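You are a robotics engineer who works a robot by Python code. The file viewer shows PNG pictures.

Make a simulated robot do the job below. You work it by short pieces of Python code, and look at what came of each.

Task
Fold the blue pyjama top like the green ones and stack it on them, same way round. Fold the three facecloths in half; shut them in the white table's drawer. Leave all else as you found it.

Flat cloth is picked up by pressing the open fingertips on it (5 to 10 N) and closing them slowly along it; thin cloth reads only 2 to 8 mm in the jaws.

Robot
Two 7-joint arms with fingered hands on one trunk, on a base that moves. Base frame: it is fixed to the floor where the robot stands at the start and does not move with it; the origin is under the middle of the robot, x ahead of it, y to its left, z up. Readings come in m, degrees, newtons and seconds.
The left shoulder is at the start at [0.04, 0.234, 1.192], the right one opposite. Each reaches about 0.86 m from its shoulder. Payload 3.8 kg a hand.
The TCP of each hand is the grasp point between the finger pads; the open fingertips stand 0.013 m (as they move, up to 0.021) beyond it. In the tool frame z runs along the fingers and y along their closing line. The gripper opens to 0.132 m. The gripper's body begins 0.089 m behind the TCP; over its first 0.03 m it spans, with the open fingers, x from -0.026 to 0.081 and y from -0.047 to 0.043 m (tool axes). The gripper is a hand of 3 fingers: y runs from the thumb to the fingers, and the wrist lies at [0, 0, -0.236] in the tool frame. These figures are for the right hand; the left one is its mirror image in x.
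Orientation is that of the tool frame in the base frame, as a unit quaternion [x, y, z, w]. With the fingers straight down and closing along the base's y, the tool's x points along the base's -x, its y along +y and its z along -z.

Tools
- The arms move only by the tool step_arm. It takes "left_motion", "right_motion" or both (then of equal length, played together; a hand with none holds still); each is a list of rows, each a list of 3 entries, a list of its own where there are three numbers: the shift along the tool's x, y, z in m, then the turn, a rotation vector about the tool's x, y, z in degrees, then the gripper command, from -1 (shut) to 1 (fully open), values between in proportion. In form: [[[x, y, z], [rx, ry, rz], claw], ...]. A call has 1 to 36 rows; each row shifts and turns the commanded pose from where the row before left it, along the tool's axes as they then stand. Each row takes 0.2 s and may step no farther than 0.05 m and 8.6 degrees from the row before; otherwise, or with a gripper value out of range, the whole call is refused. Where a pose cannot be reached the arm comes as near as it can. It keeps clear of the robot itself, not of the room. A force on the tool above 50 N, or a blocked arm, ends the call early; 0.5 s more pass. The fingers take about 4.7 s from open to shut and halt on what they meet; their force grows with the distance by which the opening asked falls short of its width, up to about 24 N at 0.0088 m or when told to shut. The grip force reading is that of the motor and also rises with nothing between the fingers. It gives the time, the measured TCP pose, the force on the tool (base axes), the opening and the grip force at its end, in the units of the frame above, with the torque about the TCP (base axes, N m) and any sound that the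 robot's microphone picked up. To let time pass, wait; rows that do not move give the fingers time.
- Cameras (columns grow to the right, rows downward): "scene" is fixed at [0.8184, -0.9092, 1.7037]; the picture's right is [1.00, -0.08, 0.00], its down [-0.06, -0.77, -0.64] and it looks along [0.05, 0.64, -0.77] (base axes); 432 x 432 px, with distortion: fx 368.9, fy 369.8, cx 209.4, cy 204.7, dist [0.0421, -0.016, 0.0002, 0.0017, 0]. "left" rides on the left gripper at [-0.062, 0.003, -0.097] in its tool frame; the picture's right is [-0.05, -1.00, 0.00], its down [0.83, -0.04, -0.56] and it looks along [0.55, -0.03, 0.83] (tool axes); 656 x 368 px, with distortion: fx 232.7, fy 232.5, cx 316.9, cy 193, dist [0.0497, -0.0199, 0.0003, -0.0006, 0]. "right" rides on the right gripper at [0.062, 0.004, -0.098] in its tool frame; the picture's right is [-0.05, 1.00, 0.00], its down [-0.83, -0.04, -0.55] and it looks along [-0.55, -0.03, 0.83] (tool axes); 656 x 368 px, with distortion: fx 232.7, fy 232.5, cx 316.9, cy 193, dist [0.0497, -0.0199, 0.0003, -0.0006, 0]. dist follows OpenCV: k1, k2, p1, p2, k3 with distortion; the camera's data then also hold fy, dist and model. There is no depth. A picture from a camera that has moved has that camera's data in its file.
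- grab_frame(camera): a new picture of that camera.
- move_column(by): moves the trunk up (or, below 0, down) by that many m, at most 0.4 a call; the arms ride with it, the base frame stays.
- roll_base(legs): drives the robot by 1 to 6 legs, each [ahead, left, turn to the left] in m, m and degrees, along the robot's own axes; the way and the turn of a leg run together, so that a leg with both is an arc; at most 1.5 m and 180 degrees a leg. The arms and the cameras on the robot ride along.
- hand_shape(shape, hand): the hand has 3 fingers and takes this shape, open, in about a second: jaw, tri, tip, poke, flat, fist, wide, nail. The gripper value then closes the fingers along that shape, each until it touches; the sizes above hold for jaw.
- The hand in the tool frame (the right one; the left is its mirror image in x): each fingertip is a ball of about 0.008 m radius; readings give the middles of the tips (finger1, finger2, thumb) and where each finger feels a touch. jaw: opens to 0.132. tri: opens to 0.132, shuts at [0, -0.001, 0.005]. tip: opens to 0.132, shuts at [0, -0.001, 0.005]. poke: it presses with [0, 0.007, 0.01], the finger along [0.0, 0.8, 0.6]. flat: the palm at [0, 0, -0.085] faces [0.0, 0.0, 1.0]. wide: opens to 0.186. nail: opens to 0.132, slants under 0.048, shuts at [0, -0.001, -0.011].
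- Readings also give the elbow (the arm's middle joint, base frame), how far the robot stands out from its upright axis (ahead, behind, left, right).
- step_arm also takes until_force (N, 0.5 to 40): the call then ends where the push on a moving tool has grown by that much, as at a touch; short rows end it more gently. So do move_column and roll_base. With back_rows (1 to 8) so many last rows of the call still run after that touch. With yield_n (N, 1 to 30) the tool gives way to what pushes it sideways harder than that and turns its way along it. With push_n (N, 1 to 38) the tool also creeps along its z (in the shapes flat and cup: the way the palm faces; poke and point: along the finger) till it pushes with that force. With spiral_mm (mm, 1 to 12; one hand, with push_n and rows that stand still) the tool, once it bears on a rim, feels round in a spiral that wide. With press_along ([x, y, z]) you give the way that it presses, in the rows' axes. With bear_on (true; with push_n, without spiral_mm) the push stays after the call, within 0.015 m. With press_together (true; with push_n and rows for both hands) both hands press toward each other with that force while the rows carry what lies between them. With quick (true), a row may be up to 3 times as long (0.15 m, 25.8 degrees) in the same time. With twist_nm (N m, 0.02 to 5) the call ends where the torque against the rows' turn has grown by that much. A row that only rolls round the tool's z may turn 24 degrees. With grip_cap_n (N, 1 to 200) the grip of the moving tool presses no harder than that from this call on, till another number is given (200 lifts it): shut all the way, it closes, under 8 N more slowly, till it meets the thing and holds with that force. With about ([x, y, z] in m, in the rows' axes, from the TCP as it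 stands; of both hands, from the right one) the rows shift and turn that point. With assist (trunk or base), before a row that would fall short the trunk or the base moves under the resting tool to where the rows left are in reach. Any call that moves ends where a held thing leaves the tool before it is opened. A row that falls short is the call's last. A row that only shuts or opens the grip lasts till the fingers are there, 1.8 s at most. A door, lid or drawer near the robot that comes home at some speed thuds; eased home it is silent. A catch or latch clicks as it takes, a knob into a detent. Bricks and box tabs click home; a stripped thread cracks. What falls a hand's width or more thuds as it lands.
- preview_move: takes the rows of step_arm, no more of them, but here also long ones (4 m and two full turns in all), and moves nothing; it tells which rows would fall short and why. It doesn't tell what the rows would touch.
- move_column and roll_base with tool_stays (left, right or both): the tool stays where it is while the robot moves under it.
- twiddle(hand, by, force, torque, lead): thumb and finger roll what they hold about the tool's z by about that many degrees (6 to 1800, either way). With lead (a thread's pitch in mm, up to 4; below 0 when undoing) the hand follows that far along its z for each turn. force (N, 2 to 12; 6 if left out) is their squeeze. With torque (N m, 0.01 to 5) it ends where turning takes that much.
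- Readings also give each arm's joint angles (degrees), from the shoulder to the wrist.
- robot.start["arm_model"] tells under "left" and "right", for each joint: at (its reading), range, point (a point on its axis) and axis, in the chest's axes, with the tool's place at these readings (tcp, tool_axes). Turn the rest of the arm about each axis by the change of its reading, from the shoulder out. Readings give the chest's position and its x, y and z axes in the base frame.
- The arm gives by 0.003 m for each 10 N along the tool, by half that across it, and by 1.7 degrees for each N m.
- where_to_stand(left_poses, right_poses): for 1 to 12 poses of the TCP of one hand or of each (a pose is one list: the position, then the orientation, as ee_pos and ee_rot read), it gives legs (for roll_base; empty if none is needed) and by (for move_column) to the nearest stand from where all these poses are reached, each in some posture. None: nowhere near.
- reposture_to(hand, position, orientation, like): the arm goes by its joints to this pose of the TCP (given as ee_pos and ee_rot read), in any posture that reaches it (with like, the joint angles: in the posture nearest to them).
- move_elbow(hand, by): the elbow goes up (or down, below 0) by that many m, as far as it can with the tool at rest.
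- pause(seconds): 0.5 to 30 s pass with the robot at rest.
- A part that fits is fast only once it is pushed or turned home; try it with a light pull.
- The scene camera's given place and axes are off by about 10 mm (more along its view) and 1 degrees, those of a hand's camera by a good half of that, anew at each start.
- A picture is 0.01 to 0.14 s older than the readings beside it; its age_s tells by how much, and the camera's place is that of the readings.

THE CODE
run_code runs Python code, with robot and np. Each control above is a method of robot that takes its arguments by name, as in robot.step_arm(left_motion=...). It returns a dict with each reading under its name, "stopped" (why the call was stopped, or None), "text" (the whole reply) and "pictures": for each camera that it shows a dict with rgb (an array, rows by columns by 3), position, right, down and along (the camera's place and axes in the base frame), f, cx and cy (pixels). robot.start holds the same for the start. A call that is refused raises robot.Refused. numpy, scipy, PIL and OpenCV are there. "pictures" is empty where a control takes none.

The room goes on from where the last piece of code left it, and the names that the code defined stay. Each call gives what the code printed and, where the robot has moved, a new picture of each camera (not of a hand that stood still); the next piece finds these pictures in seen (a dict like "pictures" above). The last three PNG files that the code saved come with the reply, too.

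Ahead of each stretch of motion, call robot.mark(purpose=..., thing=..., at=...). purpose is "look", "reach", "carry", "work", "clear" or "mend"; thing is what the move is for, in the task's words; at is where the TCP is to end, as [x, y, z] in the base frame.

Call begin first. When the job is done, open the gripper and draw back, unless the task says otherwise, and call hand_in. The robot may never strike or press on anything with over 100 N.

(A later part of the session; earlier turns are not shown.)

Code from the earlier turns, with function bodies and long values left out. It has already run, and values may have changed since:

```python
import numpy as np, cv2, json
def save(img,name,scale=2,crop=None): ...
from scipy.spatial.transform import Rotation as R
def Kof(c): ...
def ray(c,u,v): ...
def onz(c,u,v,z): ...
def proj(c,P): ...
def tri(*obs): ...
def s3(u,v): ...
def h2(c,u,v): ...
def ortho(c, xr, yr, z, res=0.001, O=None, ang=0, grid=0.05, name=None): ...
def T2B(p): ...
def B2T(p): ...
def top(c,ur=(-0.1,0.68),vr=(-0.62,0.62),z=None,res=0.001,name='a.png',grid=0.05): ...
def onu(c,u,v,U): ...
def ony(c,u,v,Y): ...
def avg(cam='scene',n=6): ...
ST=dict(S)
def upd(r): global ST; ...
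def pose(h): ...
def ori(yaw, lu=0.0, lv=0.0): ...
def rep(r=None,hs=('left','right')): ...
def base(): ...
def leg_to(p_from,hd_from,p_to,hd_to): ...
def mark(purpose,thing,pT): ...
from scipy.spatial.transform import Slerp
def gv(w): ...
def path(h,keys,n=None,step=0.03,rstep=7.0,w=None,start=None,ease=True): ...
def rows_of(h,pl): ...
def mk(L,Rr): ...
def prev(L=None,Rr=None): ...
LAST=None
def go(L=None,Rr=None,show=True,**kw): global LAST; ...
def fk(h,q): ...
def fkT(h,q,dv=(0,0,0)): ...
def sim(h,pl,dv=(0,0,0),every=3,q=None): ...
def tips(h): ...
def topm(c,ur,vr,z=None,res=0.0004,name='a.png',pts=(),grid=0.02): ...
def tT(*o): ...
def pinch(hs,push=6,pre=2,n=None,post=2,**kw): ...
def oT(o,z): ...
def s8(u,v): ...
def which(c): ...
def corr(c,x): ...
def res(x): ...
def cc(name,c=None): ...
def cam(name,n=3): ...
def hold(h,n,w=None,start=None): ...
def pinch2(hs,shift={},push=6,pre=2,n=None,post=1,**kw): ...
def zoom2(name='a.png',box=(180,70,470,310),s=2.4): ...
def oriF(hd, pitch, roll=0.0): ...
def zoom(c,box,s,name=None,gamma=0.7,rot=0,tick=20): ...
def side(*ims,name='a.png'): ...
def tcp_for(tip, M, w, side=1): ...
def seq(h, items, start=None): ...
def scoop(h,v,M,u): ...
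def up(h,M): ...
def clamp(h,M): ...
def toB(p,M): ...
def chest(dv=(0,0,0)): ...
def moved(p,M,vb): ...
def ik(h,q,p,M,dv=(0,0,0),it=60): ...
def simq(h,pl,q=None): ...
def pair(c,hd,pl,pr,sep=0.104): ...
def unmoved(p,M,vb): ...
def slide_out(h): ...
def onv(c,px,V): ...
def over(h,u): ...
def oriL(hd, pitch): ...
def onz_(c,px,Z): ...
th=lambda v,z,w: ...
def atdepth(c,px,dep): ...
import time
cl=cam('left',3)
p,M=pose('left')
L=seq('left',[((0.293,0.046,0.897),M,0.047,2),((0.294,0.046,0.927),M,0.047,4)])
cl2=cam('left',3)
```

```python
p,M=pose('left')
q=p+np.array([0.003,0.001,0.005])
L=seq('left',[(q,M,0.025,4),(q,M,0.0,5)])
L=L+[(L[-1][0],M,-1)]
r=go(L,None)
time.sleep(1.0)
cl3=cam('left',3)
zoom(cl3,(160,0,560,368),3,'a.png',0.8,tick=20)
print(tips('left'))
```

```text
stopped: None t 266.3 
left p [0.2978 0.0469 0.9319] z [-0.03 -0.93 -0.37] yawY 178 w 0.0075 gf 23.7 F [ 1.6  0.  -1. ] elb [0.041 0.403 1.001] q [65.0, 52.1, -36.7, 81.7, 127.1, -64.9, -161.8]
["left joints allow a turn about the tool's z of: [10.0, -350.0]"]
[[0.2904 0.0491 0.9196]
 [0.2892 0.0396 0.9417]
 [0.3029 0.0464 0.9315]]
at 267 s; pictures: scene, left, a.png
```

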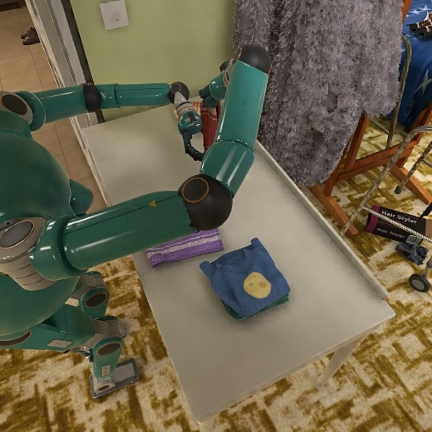

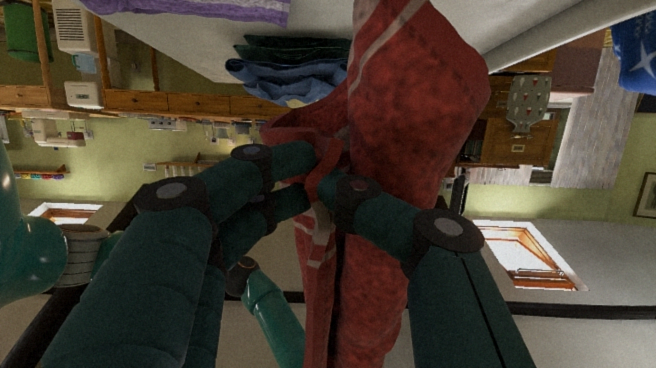

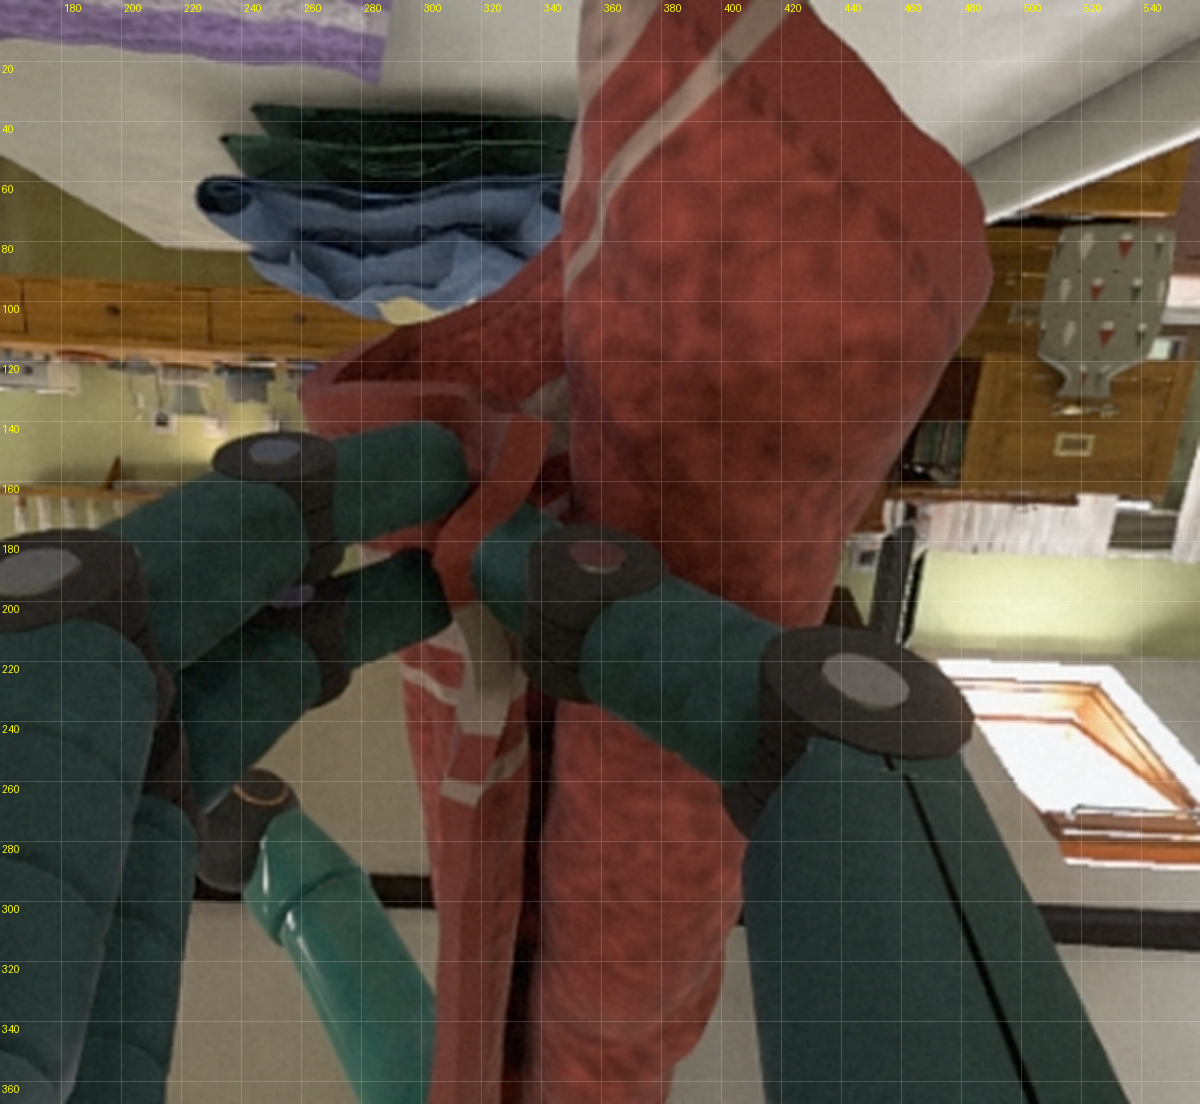

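```python
pl,Ml=pose('left'); pr,Mr=pose('right')
print(pl-pr,np.linalg.norm(pl-pr))
def spread(prE,MlE,MrE,dE=0.226,n=16,zq=1.6):
    pl,Ml=pose('left'); pr,Mr=pose('right')
    d0=pl-pr; th0=np.arctan2(d0[1],-d0[2]); r0=np.hypot(d0[1],d0[2])
    v=np.ones(n); v[0]=v[-1]=0.35; v[1]=v[-2]=0.7; t=np.cumsum(v)/v.sum()
    sl=Slerp([0,1],R.from_matrix([Ml,MlE])); sr=Slerp([0,1],R.from_matrix([Mr,MrE]))
    L=[];Rr=[]
    for s in t:
        s=min(s,1.0)
        q=pr+(np.array(prE)-pr)*np.array([s,s**1.3,s**zq]); th=th0+(np.pi/2-th0)*s; rr=r0+(dE-r0)*min(1,2*s)
        L.append((q+np.array([d0[0]*(1-s),rr*np.sin(th),-rr*np.cos(th)]),sl(s).as_matrix(),-1)); Rr.append((q,sr(s).as_matrix(),-1))
    return L,Rr
L,Rr=spread((0.285,0.115,1.045),ori(180,10,-8),ori(178,10,15))
print(prev(L,Rr)['text'])
def lay(L,Rr,keys,vl,vr):
    kl=[((u,vl,z),ori(180,a,b)) for u,z,a,b,c,d in keys]; kr=[((u,vr,z),ori(178,c,d)) for u,z,a,b,c,d in keys]
    return path('left',kl,n=16,start=L[-1] if L else None),path('right',kr,n=16,start=Rr[-1] if Rr else None)
keys=[(0.28,1.0,10,-8,10,15),(0.24,0.94,12,-5,12,12),(0.155,0.86,15,0,15,10),(0.055,0.785,16,0,16,8)]
L2,R2=lay(L,Rr,keys,0.341,0.115)
print(prev(L+L2,Rr+R2)['text'])
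```

```text
[-0.0118  0.0526 -0.2281] 0.23437314265930723
preview: every row is in reach
left fingertips at the last pose, as now bent (base frame): [[0.736, 0.213, 1.039], [0.744, 0.19, 1.042], [0.752, 0.206, 1.045]]
right fingertips at the last pose, as now bent (base frame): [[0.83, -0.017, 1.04], [0.82, 0.005, 1.045], [0.829, -0.006, 1.046]]
every row is in reach
left fingertips at the last pose, as now bent (base frame): [[0.736, 0.213, 1.039], [0.744, 0.19, 1.042], [0.752, 0.206, 1.045]]
right fingertips at the last pose, as now bent (base frame): [[0.83, -0.017, 1.04], [0.82, 0.005, 1.045], [0.829, -0.006, 1.046]]
preview: every row is in reach
left fingertips at the last pose, as now bent (base frame): [[0.522, 0.132, 0.779], [0.53, 0.109, 0.779], [0.537, 0.125, 0.785]]
right fingertips at the last pose, as now bent (base frame): [[0.615, -0.099, 0.782], [0.605, -0.077, 0.783], [0.613, -0.088, 0.787]]
every row is in reach
left fingertips at the last pose, as now bent (base frame): [[0.522, 0.132, 0.779], [0.53, 0.109, 0.779], [0.537, 0.125, 0.785]]
right fingertips at the last pose, as now bent (base frame): [[0.615, -0.099, 0.782], [0.605, -0.077, 0.783], [0.613, -0.088, 0.787]]
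at 267 s; pictures: scene
```

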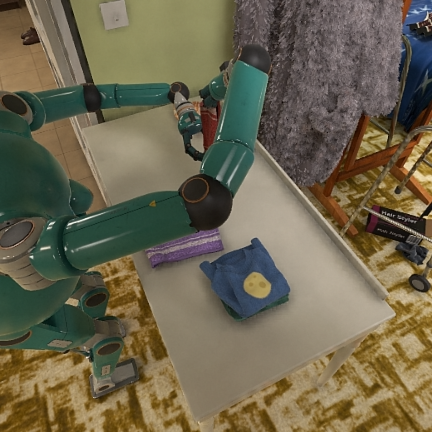

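```python
L,Rr=spread((0.285,0.118,1.045),ori(180,10,-8),ori(178,10,15),dE=0.222)
L2,R2=lay(L,Rr,keys,0.340,0.118)
sim('left',L+L2,every=4)
```

```text
0 [0.3  0.06 0.93] err 0.000 elb [0.04 0.41 1.01] wr [0.3  0.27 1.03] [  65.   54.  -37.   82.  127.  -65. -161.]
4 [0.29 0.15 0.96] err 0.000 elb [0.02 0.45 1.07] wr [0.29 0.33 1.11] [  69.   67.  -38.   87.  122.  -72. -156.]
8 [0.29 0.24 0.99] err 0.000 elb [-0.    0.48  1.13] wr [0.27 0.37 1.19] [  75.   78.  -39.   88.  115.  -82. -153.]
12 [0.29 0.31 1.03] err 0.000 elb [-0.01  0.48  1.16] wr [0.25 0.38 1.25] [  83.   83.  -42.   89.  105.  -91. -152.]
16 [0.28 0.34 1.03] err 0.000 elb [-0.02  0.48  1.17] wr [0.24 0.37 1.27] [  86.   85.  -44.   91.   99.  -94. -151.]
20 [0.25 0.34 0.95] err 0.000 elb [-0.06  0.51  1.17] wr [0.2  0.36 1.18] [  72.   92.  -46.  107.   95.  -79. -145.]
24 [0.18 0.34 0.88] err 0.000 elb [-0.11  0.52  1.19] wr [0.12 0.35 1.11] [  60.  102.  -49.  126.   84.  -63. -134.]
28 [0.1  0.34 0.82] err 0.000 elb [-0.14  0.52  1.21] wr [0.04 0.34 1.04] [  48.  108.  -56.  139.   64.  -50. -118.]
31 [0.06 0.34 0.78] err 0.000 elb [-0.16  0.53  1.19] wr [-0.01  0.34  1.01] [ -11.  105.   -5.  141.   51.  -48. -112.]
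at 267 s; pictures: none, as the robot has not moved
```

```python
mark('work','red facecloth',(0.285,0.23,1.045))
r=go(L,Rr)
time.sleep(1.5)
cl=cam('left',2); cs=cam('scene',3); cr=cam('right',2)
zoom(cs,(100,60,320,280),4.5,'a.png',0.8,tick=20)
```

```text
stopped: None t 271.3 
left p [0.2841 0.3397 1.0452] z [ 0.18 -0.14 -0.97] yawY -179 w 0.007 gf 24.2 F [ 0.3 -0.3 -0.6] elb [-0.017  0.482  1.176] q [86.6, 84.7, -42.8, 90.7, 98.8, -96.0, -150.4]
right p [0.2844 0.1183 1.0468] z [ 0.17  0.26 -0.95] yawY 177 w 0.0 gf 23.8 F [-0.6  0.4 -0.2] elb [ 0.115 -0.214  1.271] q [132.9, 26.1, -88.8, 69.3, 112.3, -69.6, -107.4]
["left joints allow a turn about the tool's z of: [20.0, -320.0]", "right joints allow a turn about the tool's z of: [300.0, -60.0]"]
at 273 s; pictures: scene, right, left, a.png
```

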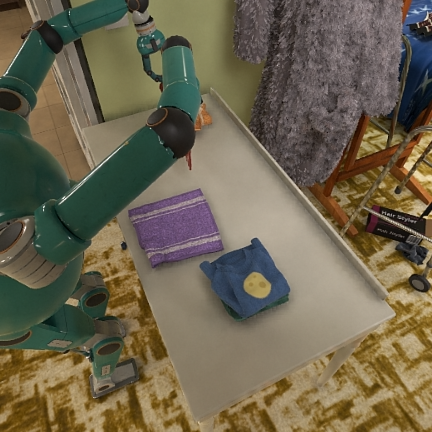

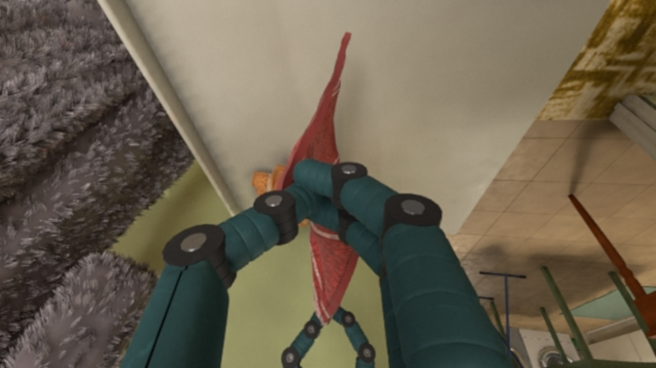

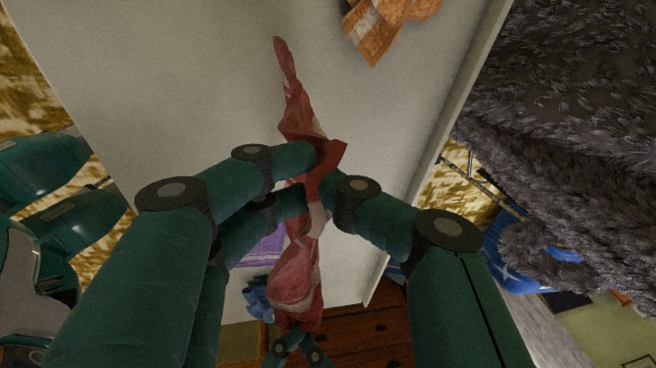

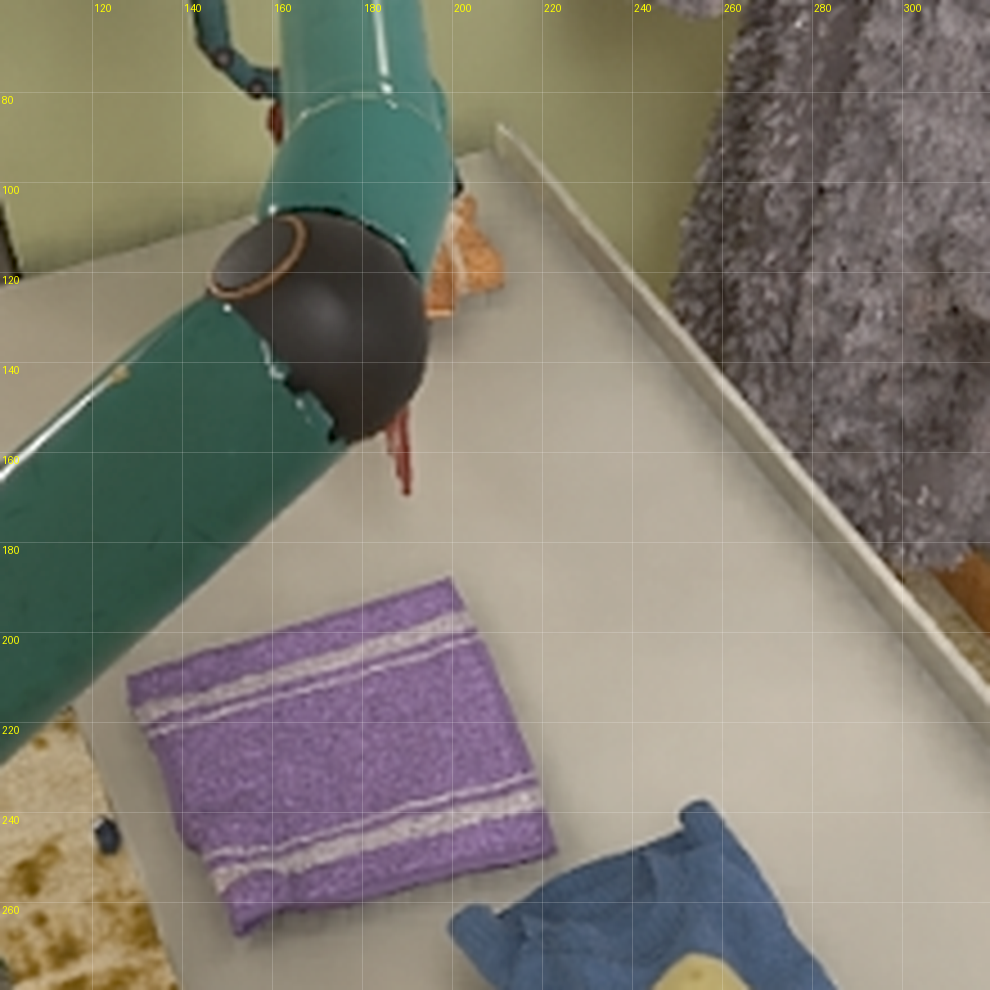

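```python
print(tT((cr,348,33),(cs,190,169)))
for z in (0.80,0.81,0.82): print(z,oT((cl,277,38),z))
side(zoom(cl,(220,20,400,368),3,None,0.7),zoom(cr,(240,20,420,368),3,None,0.7))
```

```text
(array([0.2755, 0.1125, 0.8275]), [0.0008, 0.0008])
0.8 [0.2788 0.3576 0.8   ]
0.81 [0.2783 0.3592 0.81  ]
0.82 [0.2779 0.3608 0.82  ]
at 273 s; pictures: a.png
```

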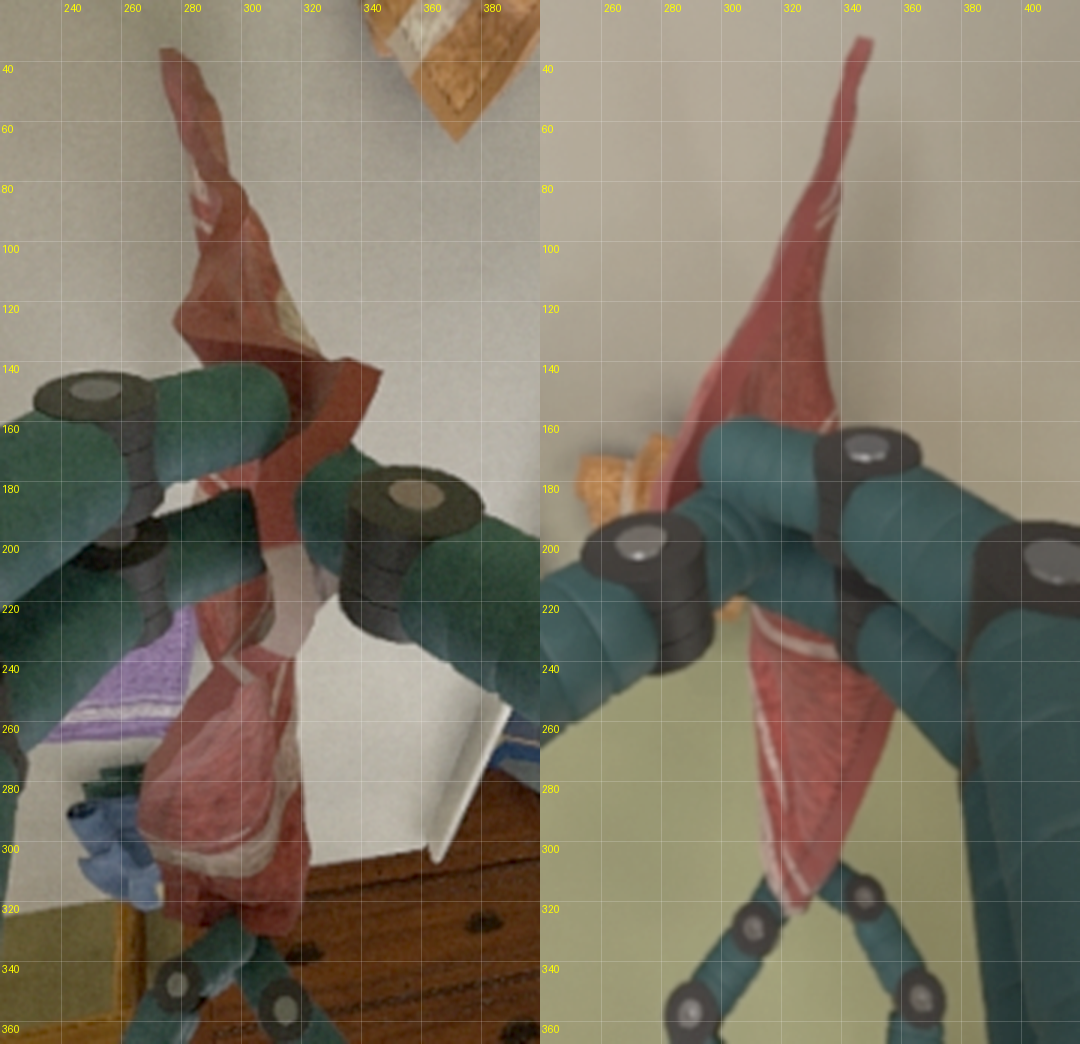

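```python
keys=[(0.282,0.995,10,-8,10,15),(0.243,0.94,12,-5,12,12),(0.16,0.86,15,0,15,10),(0.062,0.785,16,0,14,6)]
L2,R2=lay(None,None,keys,0.346,0.124)
t=prev(L2,R2)['text']; print(t[:200])
if 'every row' in t:
    mark('carry','red facecloth',(0.062,0.235,0.785))
    r=go(L2,R2,until_force=None) if False else go(L2,R2)
    time.sleep(0.8)
    cl=cam('left',2); cs=cam('scene',3); cr=cam('right',2)
    zoom(cs,(80,90,280,290),5,'a.png',0.8,tick=20)
```

```text
preview: every row is in reach
left fingertips at the last pose, as now bent (base frame): [[0.526, 0.139, 0.78], [0.534, 0.117, 0.78], [0.541, 0.132, 0.786]]
right fingertips at the last pose, as now bent (base frame): [[0.621, -0.09, 0.781], [0.609, -0.068, 0.781], [0.618, -0.078, 0.785]]
every row is in reach
left fingertips at the last pose, as now bent (base frame): [[0.526, 0.139, 0.78], [0.534, 0.117, 0.78], [0.541, 0.132, 0.786]]
right fingertips at the last pose, as now bent (ba
stopped: None t 276.6 
left p [0.061  0.3462 0.7854] z [ 0.27 -0.   -0.96] yawY -180 w 0.007 gf 24.2 F [-0.1 -0.1  0.2] elb [-0.148  0.521  1.208] q [39.3, 110.0, -58.7, 141.9, 50.5, -44.0, -110.1]
right p [0.0609 0.1224 0.7851] z [ 0.24  0.1  -0.97] yawY 178 w 0.0 gf 24.3 F [-0.3  0.1  0.1] elb [ 0.103 -0.113  1.201] q [128.2, 4.8, -108.0, 104.5, 76.7, -54.2, -45.2]
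["left joints allow a turn about the tool's z of: [60.0, -280.0]", "right joints allow a turn about the tool's z of: [260.0, -130.0]"]
at 277 s; pictures: scene, right, left, a.png
```

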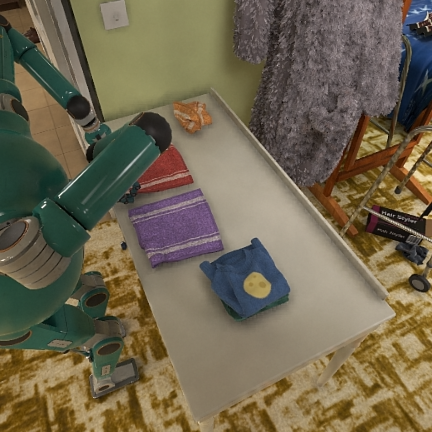

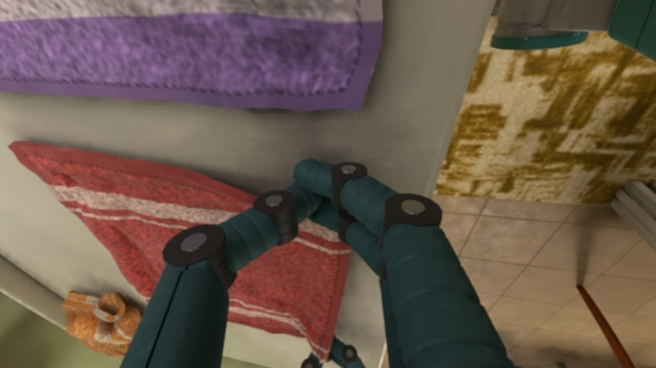

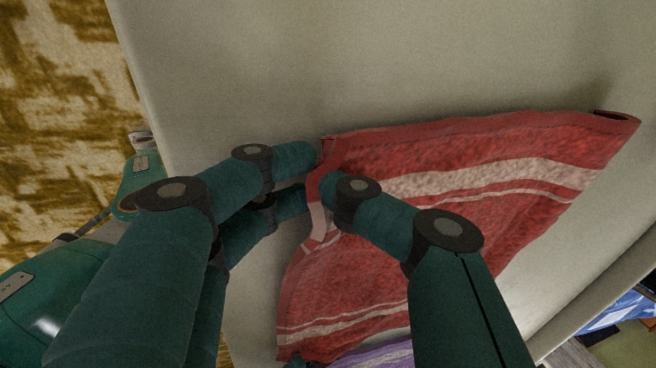

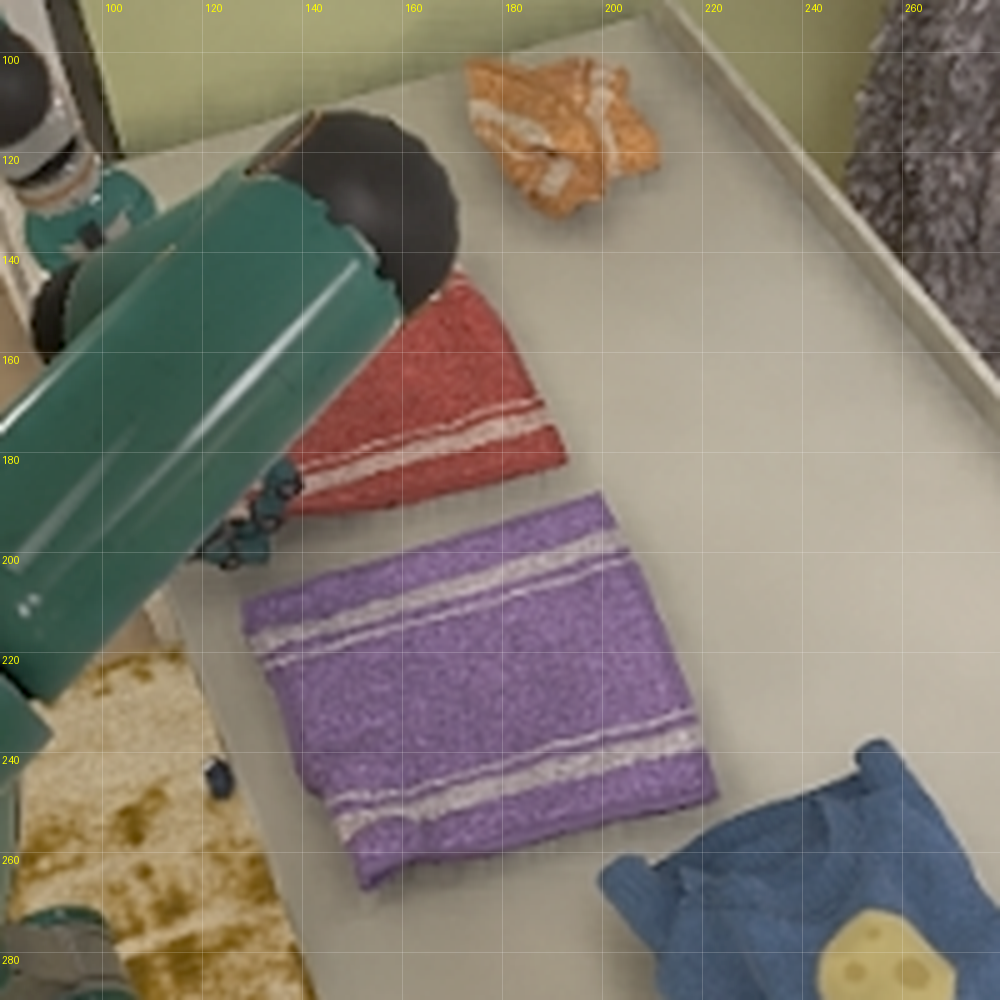

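```python
cl=cam('left',4); cr=cam('right',4)
zoom(cl,(520,80,656,220),7,'a.png',0.7,tick=10)
top(cl,(0.0,0.36),(0.08,0.42),z=0.765,name='b.png')
top(cr,(0.0,0.36),(0.04,0.42),z=0.765,name='c.png')
```

```text
at 277 s; pictures: a.png, b.png, c.png
```

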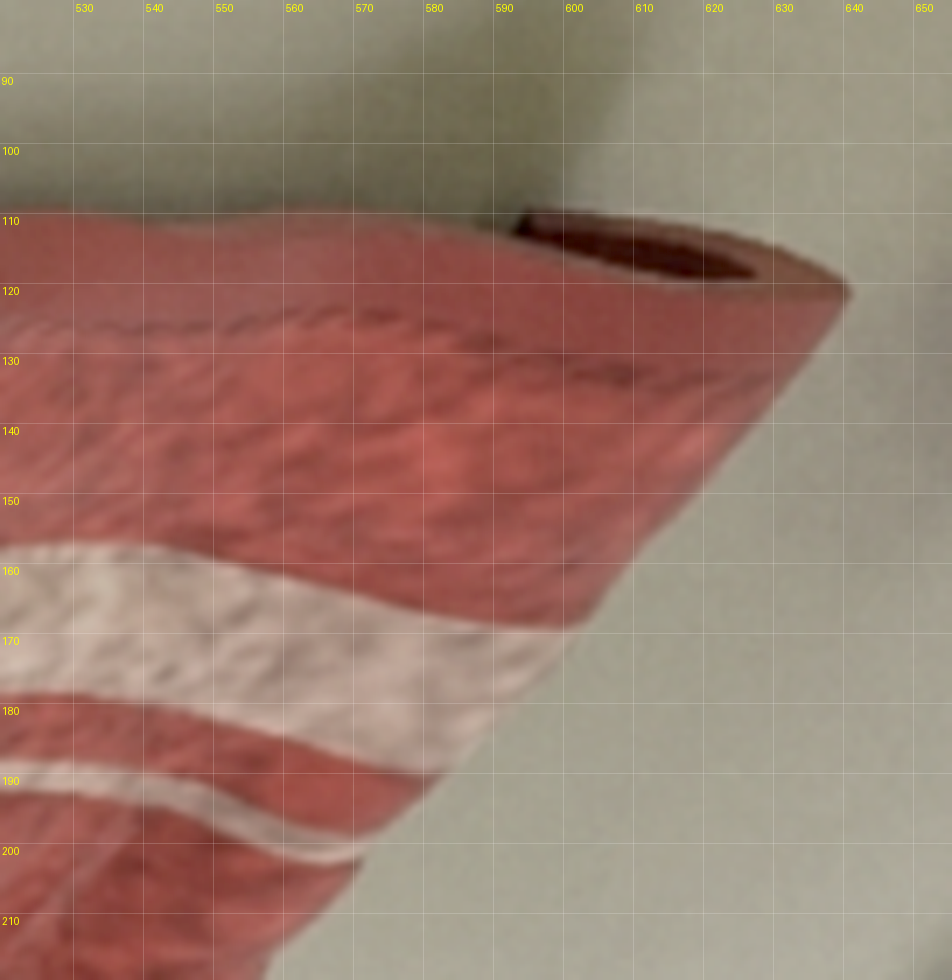

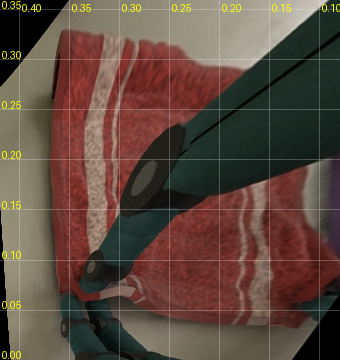

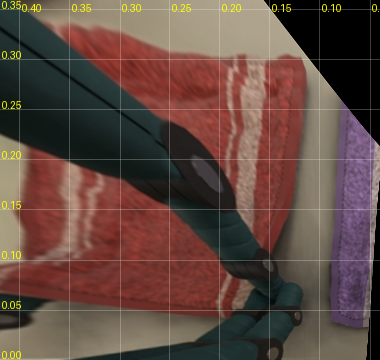

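```python
pl,Ml=pose('left'); pr,Mr=pose('right')
mark('clear','red facecloth',(0.06,0.235,0.86))
L=seq('left',[(pl+[-0.006,0.003,-0.002],Ml,0.036,6),(pl+[-0.008,0.006,0.03],Ml,0.042,2),(pl+[0.0,0.006,0.085],Ml,0.045,3)])
Rr=seq('right',[(pr+[-0.006,-0.003,0.0],Mr,0.036,6),(pr+[-0.008,-0.008,0.03],Mr,0.045,2),(pr+[0.0,-0.03,0.085],Mr,0.055,3)])
t=prev(L,Rr)['text']; print(t[:300])
r=go(L,Rr)
time.sleep(0.6)
cl=cam('left',3); cs=cam('scene',3); cr=cam('right',3)
side(top(cl,(-0.05,0.36),(0.04,0.42),z=0.765,res=0.0007),top(cr,(-0.05,0.36),(0.04,0.42),z=0.765,res=0.0007))
```

```text
preview: left hand would fall short: row 11 (row 11: joint 2, 4 at its end (1 is at the shoulder); short by 0.019 m and 0.0 degrees; another posture of the arm reaches the last pose; with assist the robot looks for a place from which the rows are in reach)
left fingertips at the last pose, as now bent (base frame): [[0.523, 0.144, 0.865], [0.531, 0.122, 0.865], [0.538, 0.137, 0.871]]
right fingertips at the last pose, as now bent (base frame): [[0.63, -0.118, 0.866], [0.619, -0.096, 0.866], [0.628, -0.106, 0.87]]
left hand would fall short: row 11 (row 11: joint 2, 4 at its end (1 is at the shoulder); short by 0.019 m and 0.0 degrees; another posture of the arm reaches the last pose; with assist the robot looks for a place from which the rows are in reach)
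left fingertips at the last pose, as now bent (base 
stopped: None t 279.5 
left p [0.0577 0.3521 0.8514] z [ 0.27 -0.   -0.96] yawY -180 w 0.0429 gf 0.1 F [-0.4  0.1 -0.1] elb [-0.096  0.402  1.36 ] q [0.0, 146.7, -25.5, 144.0, 40.2, -13.4, -80.0]
right p [0.0607 0.0926 0.8697] z [ 0.23  0.1  -0.97] yawY 178 w 0.0539 gf 0.0 F [-0.6  0.1 -0.2] elb [ 0.104 -0.16   1.265] q [135.8, 16.2, -101.2, 115.4, 84.5, -57.6, -48.4]
['left hand out of reach, approached as far as the arm can: row 11 (row 11: joint 2, 4 at its end (1 is at the shoulder); short by 0.019 m and 0.0 degrees)', "left joints allow a turn about the tool's z of: [90.0, -270.0]", "right joints allow a turn about the tool's z of: [220.0, -120.0]"]
at 280 s; pictures: scene, right, left, a.png
```

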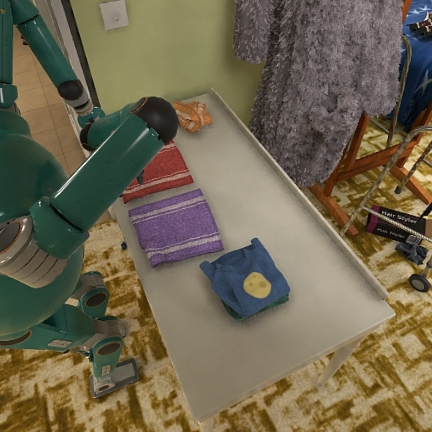

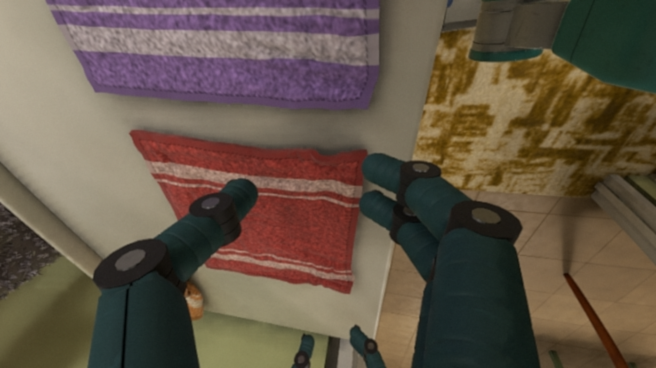

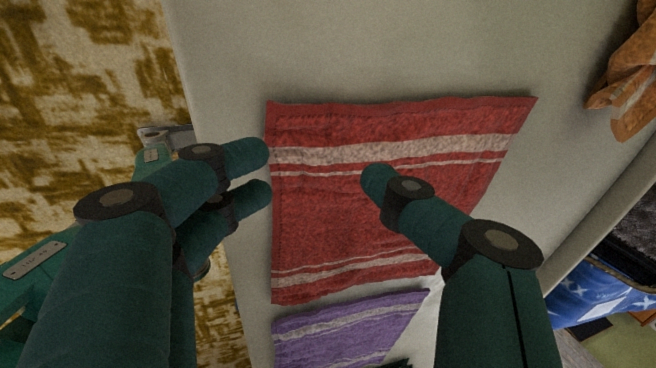

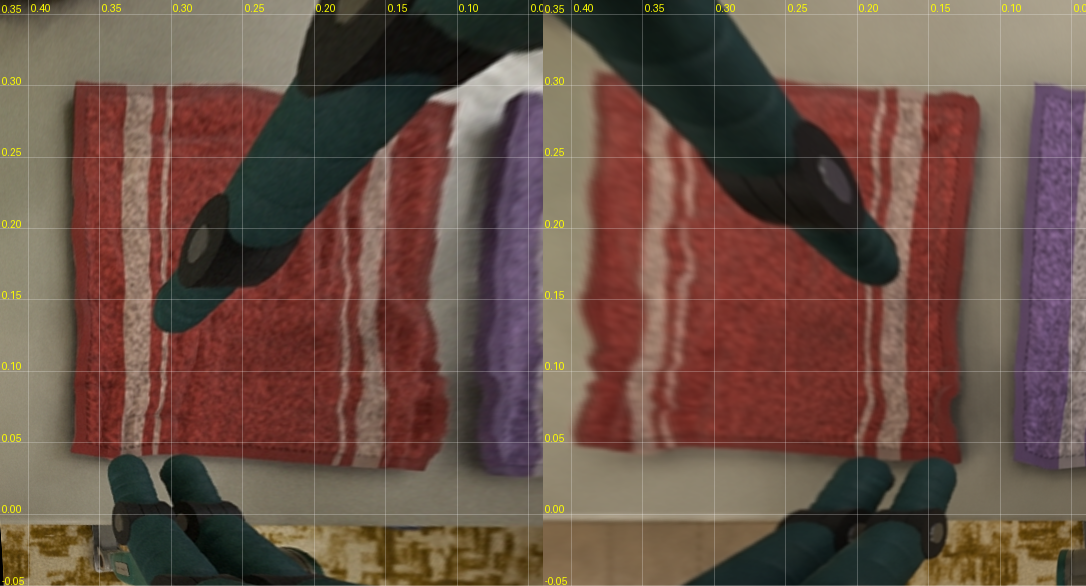

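```python
REDC=dict(nl=(0.044,0.369),fl=(0.302,0.366),nr=(0.036,0.128),fr=(0.293,0.117))
print(LAST['text'])
print(oT((cr,597,182),0),oT((cr,656,225),0),oT((cr,430,195),0),oT((cr,580,195),0))
print({j:robot.start['arm_model']['left'][j] for j in robot.start['arm_model']['left']} if isinstance(robot.start['arm_model']['left'],dict) else robot.start['arm_model']['left'])
zoom(cs,(100,220,150,270),14,'a.png',0.7,tick=10)
```

```text
clock: 279.5
left_ee_pos: [0.531, 0.1348, 0.8514]
left_ee_rot: [0.815, -0.563, 0.078, -0.111]
left_wrist_force: [-0.4, 0.0, -0.1]
left_moment: [0.03, -0.07, -0.02]
left_width: 0.0429
left_finger_force: 0.1
left_shape: jaw
left_fingertips: [[-0.0125, 0.03, 0.0058], [0.0113, 0.0294, 0.005], [0.0001, -0.0312, 0.0038]]
left_joint angles: [0.0, 146.7, -25.5, 144.0, 40.2, -13.4, -80.0]
left_elbow: [0.3701, 0.1269, 1.36]
left hand out of reach, approached as far as the arm can: row 11 (row 11: joint 2, 4 at its end (1 is at the shoulder); short by 0.019 m and 0.0 degrees)
right_ee_pos: [0.6255, -0.1069, 0.8697]
right_ee_rot: [0.808, -0.575, 0.023, -0.127]
right_wrist_force: [-0.6, -0.1, -0.2]
right_moment: [0.01, -0.09, -0.01]
right_width: 0.0539
right_finger_force: 0.0
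right_shape: jaw
right_fingertips: [[0.0122, 0.0353, 0.0048], [-0.0122, 0.0349, 0.0055], [-0.0001, -0.0376, 0.0031]]
right_joint angles: [135.8, 16.2, -101.2, 115.4, 84.5, -57.6, -48.4]
right_elbow: [0.7549, -0.328, 1.265]
left joints allow a turn about the tool's z of: [90.0, -270.0]
right joints allow a turn about the tool's z of: [220.0, -120.0]
trunk travel left (down, up): [-0.426, 0.055]
robot x, y, heading: [0.3785, -0.3283, 21.1]
stands out: [0.43, 0.28, 0.5, 0.31]
chest position: [0.4007, -0.3219, 1.1291]
chest axes: [[0.8771, 0.339, -0.3404], [-0.3605, 0.9327, -0.0001], [0.3174, 0.1228, 0.9403]]
[-0.8506  0.6704  0.    ] [-1.182   0.8725  0.    ] [-0.2706  0.7958  0.    ] [-0.8302  0.7398  0.    ]
{'at': [122.19, 60.51, -108.85, 104.12, 112.28, -67.91, 148.87], 'range': [[-66.0, 170.0], [-23.0, 147.0], [-147.0, 147.0], [2.0, 144.0], [-164.0, 164.0], [-115.0, 115.0], [-172.0, 172.0]], 'point': [[0.02, 0.1739, 0.0], [0.0373, 0.2337, 0.0299], [0.0968, 0.286, 0.0853], [0.2571, 0.3879, 0.2106], [0.3323, 0.3233, 0.2004], [0.4435, 0.1633, 0.1457], [0.4549, 0.1634, 0.0919]], 'axis': [[0.0, -0.9553, -0.2955], [-0.5328, -0.2501, 0.8085], [-0.6157, -0.5409, -0.573], [0.3166, 0.4962, -0.8084], [-0.5495, 0.7906, 0.2701], [-0.8355, -0.5201, -0.1775], [-0.2065, -0.0021, 0.9784]], 'slides': [False, False, False, False, False, False, False], 'tcp': [0.4923, 0.1638, -0.0855], 'tool_axes': [[-0.9784, -0.0036, -0.2065], [-0.004, 1.0, 0.0013], [0.2065, 0.0021, -0.9784]]}
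at 280 s; pictures: a.png
```

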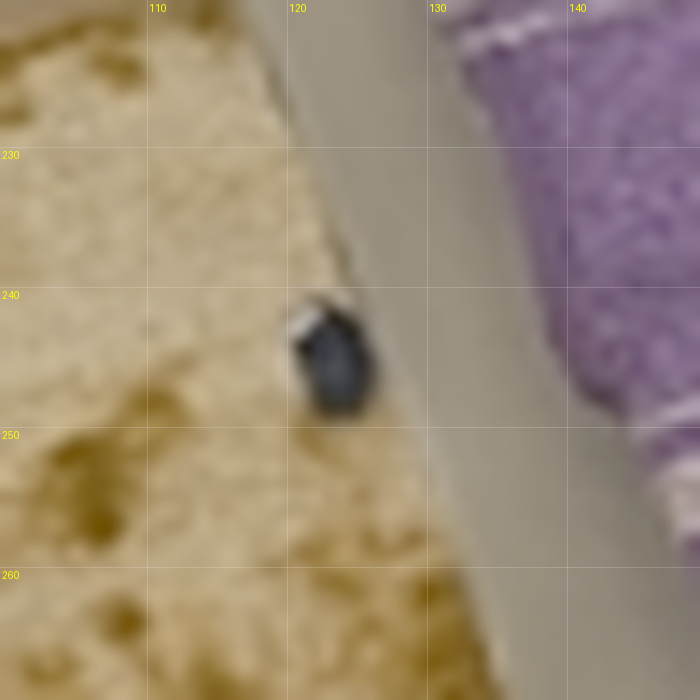

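```python
cl=cam('left',4); cs=cam('scene',6)
side(zoom(cl,(560,0,656,160),6,None,0.7),zoom(cs,(165,90,220,145),12,None,0.8,tick=10))
side(top(cl,(0.28,0.58),(0.28,0.6),z=0.768,res=0.0006),top(cs,(0.28,0.58),(0.28,0.6),z=0.775,res=0.0006),name='b.png')
```

```text
at 280 s; pictures: a.png, b.png
```

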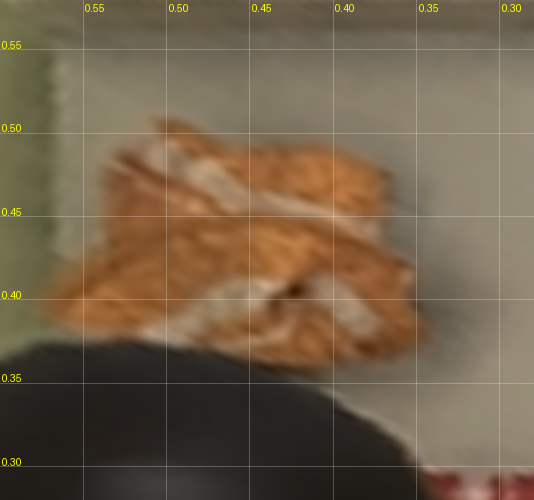

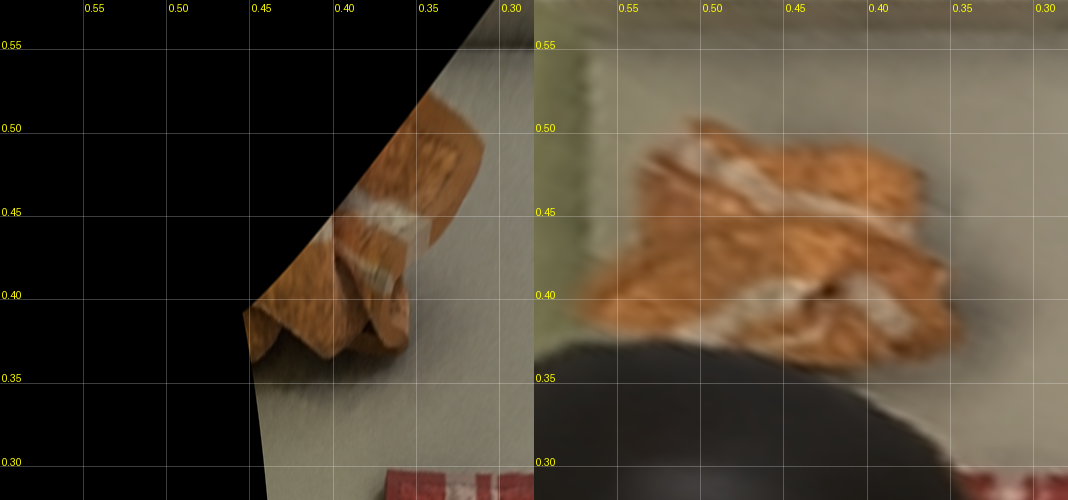

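```python
L=path('left',[((0.16,0.35,0.875),ori(180,14,0)),((0.365,0.345,0.885),ori(-175,12,0))],w=0.052)
t=prev(L,None)['text']; print(t[:200])
sim('left',L,every=3)
```

```text
preview: left hand would fall short: row 13 (row 13: joint 1, 2 at its end (1 is at the shoulder); short by 0.012 m and 0.0 degrees; another posture of the arm reaches the last pose; with assist the robot looks for a place from which the rows are in reach)
left fingertips at the last pose, as now bent (base frame): [[0.791, 0.235, 0.875], [0.801, 0.213, 0.875], [0.85, 0.25, 0.889]]
left hand would fall short: row 13 (row 13: joint 1, 2 at its end (1 is at the shoulder); short by 0.012 m and 0.0 degrees; another posture of the arm reaches the last pose; with assist the robot look
0 [0.07 0.35 0.85] err 0.004 elb [-0.1   0.41  1.35] wr [0.01 0.36 1.08] [   1.  144.  -23.  141.   63.  -15. -103.]
3 [0.14 0.35 0.87] err 0.000 elb [-0.08  0.42  1.34] wr [0.08 0.35 1.1 ] [  -6.  142.   -7.  128.  100.  -22. -133.]
6 [0.22 0.35 0.88] err 0.000 elb [-0.04  0.41  1.31] wr [0.17 0.35 1.11] [ -23.  142.   15.  109.  116.  -32. -147.]
9 [0.3  0.35 0.88] err 0.000 elb [0.   0.41 1.26] wr [0.25 0.35 1.11] [ -46.  144.   41.   86.  119.  -46. -153.]
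12 [0.36 0.34 0.88] err 0.019 elb [0.01 0.42 1.22] wr [0.29 0.35 1.12] [ -63.  144.   66.   74.  110.  -53. -154.]
at 280 s; pictures: scene
```

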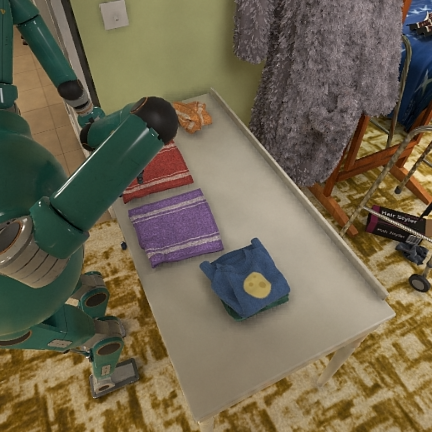

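```python
pt=np.array([0.365,0.345,0.89]); Mt=ori(-175,12,0)
for q0 in ([86.6,84.7,-42.8,90.7,98.8,-96,-150.4],[95,70,-70,70,110,-70,-160],[60,90,-30,70,100,-70,-160]):
    q,e,pts=ik('left',q0,pt,Mt,it=200); print(q.round(0),e,pts[3].round(3))
    qa=np.array(ST['left_joint angles'])
    for s in np.linspace(0,1,7):
        P,N,pp,ax=fkT('left',qa+(q-qa)*s,(0,0,0)); print('   ',P.round(3),N[:,2].round(2),'elb',pp[3].round(2),'wr',pp[5].round(2))
```

```text
[  81.   70.  -53.   78.   80.  -82. -149.] 5.921156937667942e-06 [0.035 0.447 1.109]
    [0.058 0.351 0.851] [ 0.27 -0.   -0.96] elb [-0.1   0.4   1.36] wr [-0.01  0.35  1.08]
    [0.155 0.427 0.889] [ 0.5   0.14 -0.85] elb [-0.14  0.46  1.33] wr [0.04 0.39 1.09]
    [0.213 0.49  0.911] [ 0.57  0.26 -0.78] elb [-0.15  0.5   1.27] wr [0.08 0.43 1.1 ]
    [0.254 0.518 0.906] [ 0.53  0.3  -0.79] elb [-0.14  0.52  1.21] wr [0.13 0.45 1.09]
    [0.294 0.501 0.887] [ 0.45  0.25 -0.86] elb [-0.1   0.52  1.15] wr [0.19 0.44 1.09]
    [0.334 0.439 0.876] [ 0.34  0.13 -0.93] elb [-0.03  0.5   1.12] wr [0.25 0.41 1.1 ]
    [0.365 0.345 0.89 ] [ 0.21  0.   -0.98] elb [0.03 0.45 1.11] wr [0.32 0.35 1.12]
[  96.   74.  -79.   79.   92.  -70. -148.] 8.27112645866921e-06 [0.037 0.444 1.163]
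    [0.058 0.351 0.851] [ 0.27 -0.   -0.96] elb [-0.1   0.4   1.36] wr [-0.01  0.35  1.08]
    [0.143 0.436 0.886] [ 0.48  0.14 -0.87] elb [-0.14  0.46  1.33] wr [0.03 0.4  1.09]
    [0.19  0.499 0.895] [ 0.52  0.23 -0.82] elb [-0.16  0.5   1.27] wr [0.07 0.44 1.09]
    [0.229 0.518 0.877] [ 0.48  0.23 -0.84] elb [-0.14  0.52  1.22] wr [0.11 0.46 1.08]
    [0.274 0.49  0.856] [ 0.4   0.16 -0.9 ] elb [-0.1   0.52  1.17] wr [0.18 0.45 1.07]
    [0.322 0.427 0.856] [ 0.31  0.06 -0.95] elb [-0.03  0.49  1.15] wr [0.25 0.41 1.08]
    [0.365 0.345 0.89 ] [ 0.21 -0.   -0.98] elb [0.04 0.44 1.16] wr [0.32 0.35 1.12]
[  77.   68.  -47.   78.   77.  -85. -150.] 1.4570825224937712e-05 [0.035 0.445 1.095]
    [0.058 0.351 0.851] [ 0.27 -0.   -0.96] elb [-0.1   0.4   1.36] wr [-0.01  0.35  1.08]
    [0.158 0.425 0.89 ] [ 0.51  0.14 -0.85] elb [-0.14  0.46  1.32] wr [0.04 0.39 1.09]
    [0.219 0.487 0.914] [ 0.58  0.26 -0.77] elb [-0.15  0.5   1.27] wr [0.08 0.42 1.1 ]
    [0.261 0.517 0.912] [ 0.55  0.31 -0.77] elb [-0.14  0.52  1.2 ] wr [0.13 0.44 1.1 ]
    [0.299 0.502 0.894] [ 0.47  0.27 -0.84] elb [-0.09  0.52  1.15] wr [0.19 0.44 1.09]
    [0.337 0.441 0.88 ] [ 0.35  0.14 -0.92] elb [-0.03  0.49  1.11] wr [0.25 0.41 1.1 ]
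    [0.365 0.345 0.89 ] [ 0.21  0.   -0.98] elb [0.04 0.44 1.1 ] wr [0.32 0.35 1.12]
at 280 s; pictures: none, as the robot has not moved
```

```python
pt=np.array([0.22,0.33,0.89]); Mt=ori(-178,14,0)
for q0 in ([66,97,-47,116,90,-70,-140],[60,110,-60,116,90,-60,-130],[45,115,-45,116,90,-50,-130]):
    q,e,pts=ik('left',q0,pt,Mt,it=200); print(q.round(0),e,pts[3].round(3))
    qa=np.array(ST['left_joint angles'])
    for s in np.linspace(0,1,5):
        P,N,pp,ax=fkT('left',qa+(q-qa)*s,(0,0,0)); print('   ',P.round(3),N[:,2].round(2),'elb',pp[3].round(2),'wr',pp[5].round(2))
    pl_=path('left',[((0.365,0.345,0.885),ori(-175,12,0)),((0.372,0.365,0.78),ori(-175,8,0))],start=(pt,Mt,0))
    sim('left',pl_,q=q,every=4)
```

```text
[  66.   93.  -49.  118.   83.  -72. -132.] 0.00019211489175027018 [-0.072  0.511  1.158]
    [0.058 0.351 0.851] [ 0.27 -0.   -0.96] elb [-0.1   0.4   1.36] wr [-0.01  0.35  1.08]
    [0.132 0.406 0.883] [ 0.46  0.13 -0.88] elb [-0.14  0.46  1.32] wr [0.02 0.38 1.09]
    [0.172 0.428 0.891] [ 0.47  0.18 -0.86] elb [-0.16  0.5   1.26] wr [0.06 0.39 1.1 ]
    [0.2   0.4   0.885] [ 0.39  0.12 -0.91] elb [-0.13  0.52  1.2 ] wr [0.11 0.37 1.1 ]
    [0.22 0.33 0.89] [ 0.24 -0.   -0.97] elb [-0.07  0.51  1.16] wr [0.16 0.33 1.12]
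0 [0.24 0.33 0.89] err 0.000 elb [-0.06  0.51  1.15] wr [0.18 0.33 1.12] [  68.   90.  -49.  114.   82.  -74. -134.]
4 [0.35 0.34 0.89] err 0.000 elb [0.03 0.45 1.11] wr [0.3  0.34 1.12] [  79.   72.  -52.   83.   80.  -81. -147.]
8 [0.37 0.36 0.82] err 0.000 elb [0.04 0.43 1.08] wr [0.33 0.36 1.06] [  77.   65.  -55.   69.   79.  -78. -154.]
10 [0.37 0.36 0.78] err 0.000 elb [0.05 0.42 1.06] wr [0.34 0.37 1.01] [  75.   61.  -56.   63.   78.  -74. -158.]
[  70.   94.  -53.  118.   83.  -71. -132.] 9.232353824084536e-06 [-0.071  0.511  1.164]
    [0.058 0.351 0.851] [ 0.27 -0.   -0.96] elb [-0.1   0.4   1.36] wr [-0.01  0.35  1.08]
    [0.131 0.408 0.884] [ 0.46  0.13 -0.88] elb [-0.15  0.46  1.33] wr [0.02 0.38 1.09]
    [0.17  0.43  0.891] [ 0.47  0.18 -0.87] elb [-0.16  0.5   1.27] wr [0.06 0.39 1.1 ]
    [0.199 0.401 0.884] [ 0.39  0.11 -0.92] elb [-0.13  0.52  1.21] wr [0.11 0.37 1.1 ]
    [0.22 0.33 0.89] [ 0.24  0.   -0.97] elb [-0.07  0.51  1.16] wr [0.16 0.33 1.12]
0 [0.24 0.33 0.89] err 0.000 elb [-0.06  0.51  1.16] wr [0.18 0.33 1.12] [  71.   91.  -53.  115.   83.  -73. -134.]
4 [0.35 0.34 0.89] err 0.000 elb [0.03 0.46 1.12] wr [0.3  0.34 1.12] [  81.   72.  -56.   83.   81.  -80. -147.]
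8 [0.37 0.36 0.82] err 0.000 elb [0.05 0.43 1.09] wr [0.33 0.36 1.06] [  79.   65.  -58.   69.   81.  -76. -154.]
10 [0.37 0.36 0.78] err 0.000 elb [0.05 0.42 1.07] wr [0.34 0.37 1.01] [  77.   62.  -59.   63.   80.  -73. -157.]
[  58.   90.  -38.  118.   81.  -76. -133.] 3.485350898481039e-06 [-0.073  0.513  1.137]
    [0.058 0.351 0.851] [ 0.27 -0.   -0.96] elb [-0.1   0.4   1.36] wr [-0.01  0.35  1.08]
    [0.135 0.401 0.881] [ 0.46  0.13 -0.88] elb [-0.14  0.46  1.32] wr [0.03 0.37 1.09]
    [0.177 0.422 0.891] [ 0.47  0.19 -0.86] elb [-0.15  0.5   1.26] wr [0.07 0.38 1.09]
    [0.204 0.398 0.887] [ 0.39  0.13 -0.91] elb [-0.13  0.52  1.19] wr [0.11 0.37 1.1 ]
    [0.22 0.33 0.89] [ 0.24  0.   -0.97] elb [-0.07  0.51  1.14] wr [0.16 0.33 1.12]
0 [0.24 0.33 0.89] err 0.000 elb [-0.06  0.51  1.13] wr [0.18 0.33 1.12] [  60.   87.  -39.  114.   80.  -78. -134.]
4 [0.35 0.34 0.89] err 0.000 elb [0.03 0.45 1.09] wr [0.3  0.34 1.12] [  75.   69.  -44.   83.   76.  -85. -148.]
8 [0.37 0.36 0.82] err 0.000 elb [0.04 0.43 1.06] wr [0.33 0.36 1.06] [  74.   62.  -47.   69.   74.  -81. -155.]
10 [0.37 0.36 0.78] err 0.000 elb [0.05 0.42 1.05] wr [0.34 0.37 1.01] [  72.   59.  -49.   63.   73.  -78. -159.]
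at 280 s; pictures: none, as the robot has not moved
```

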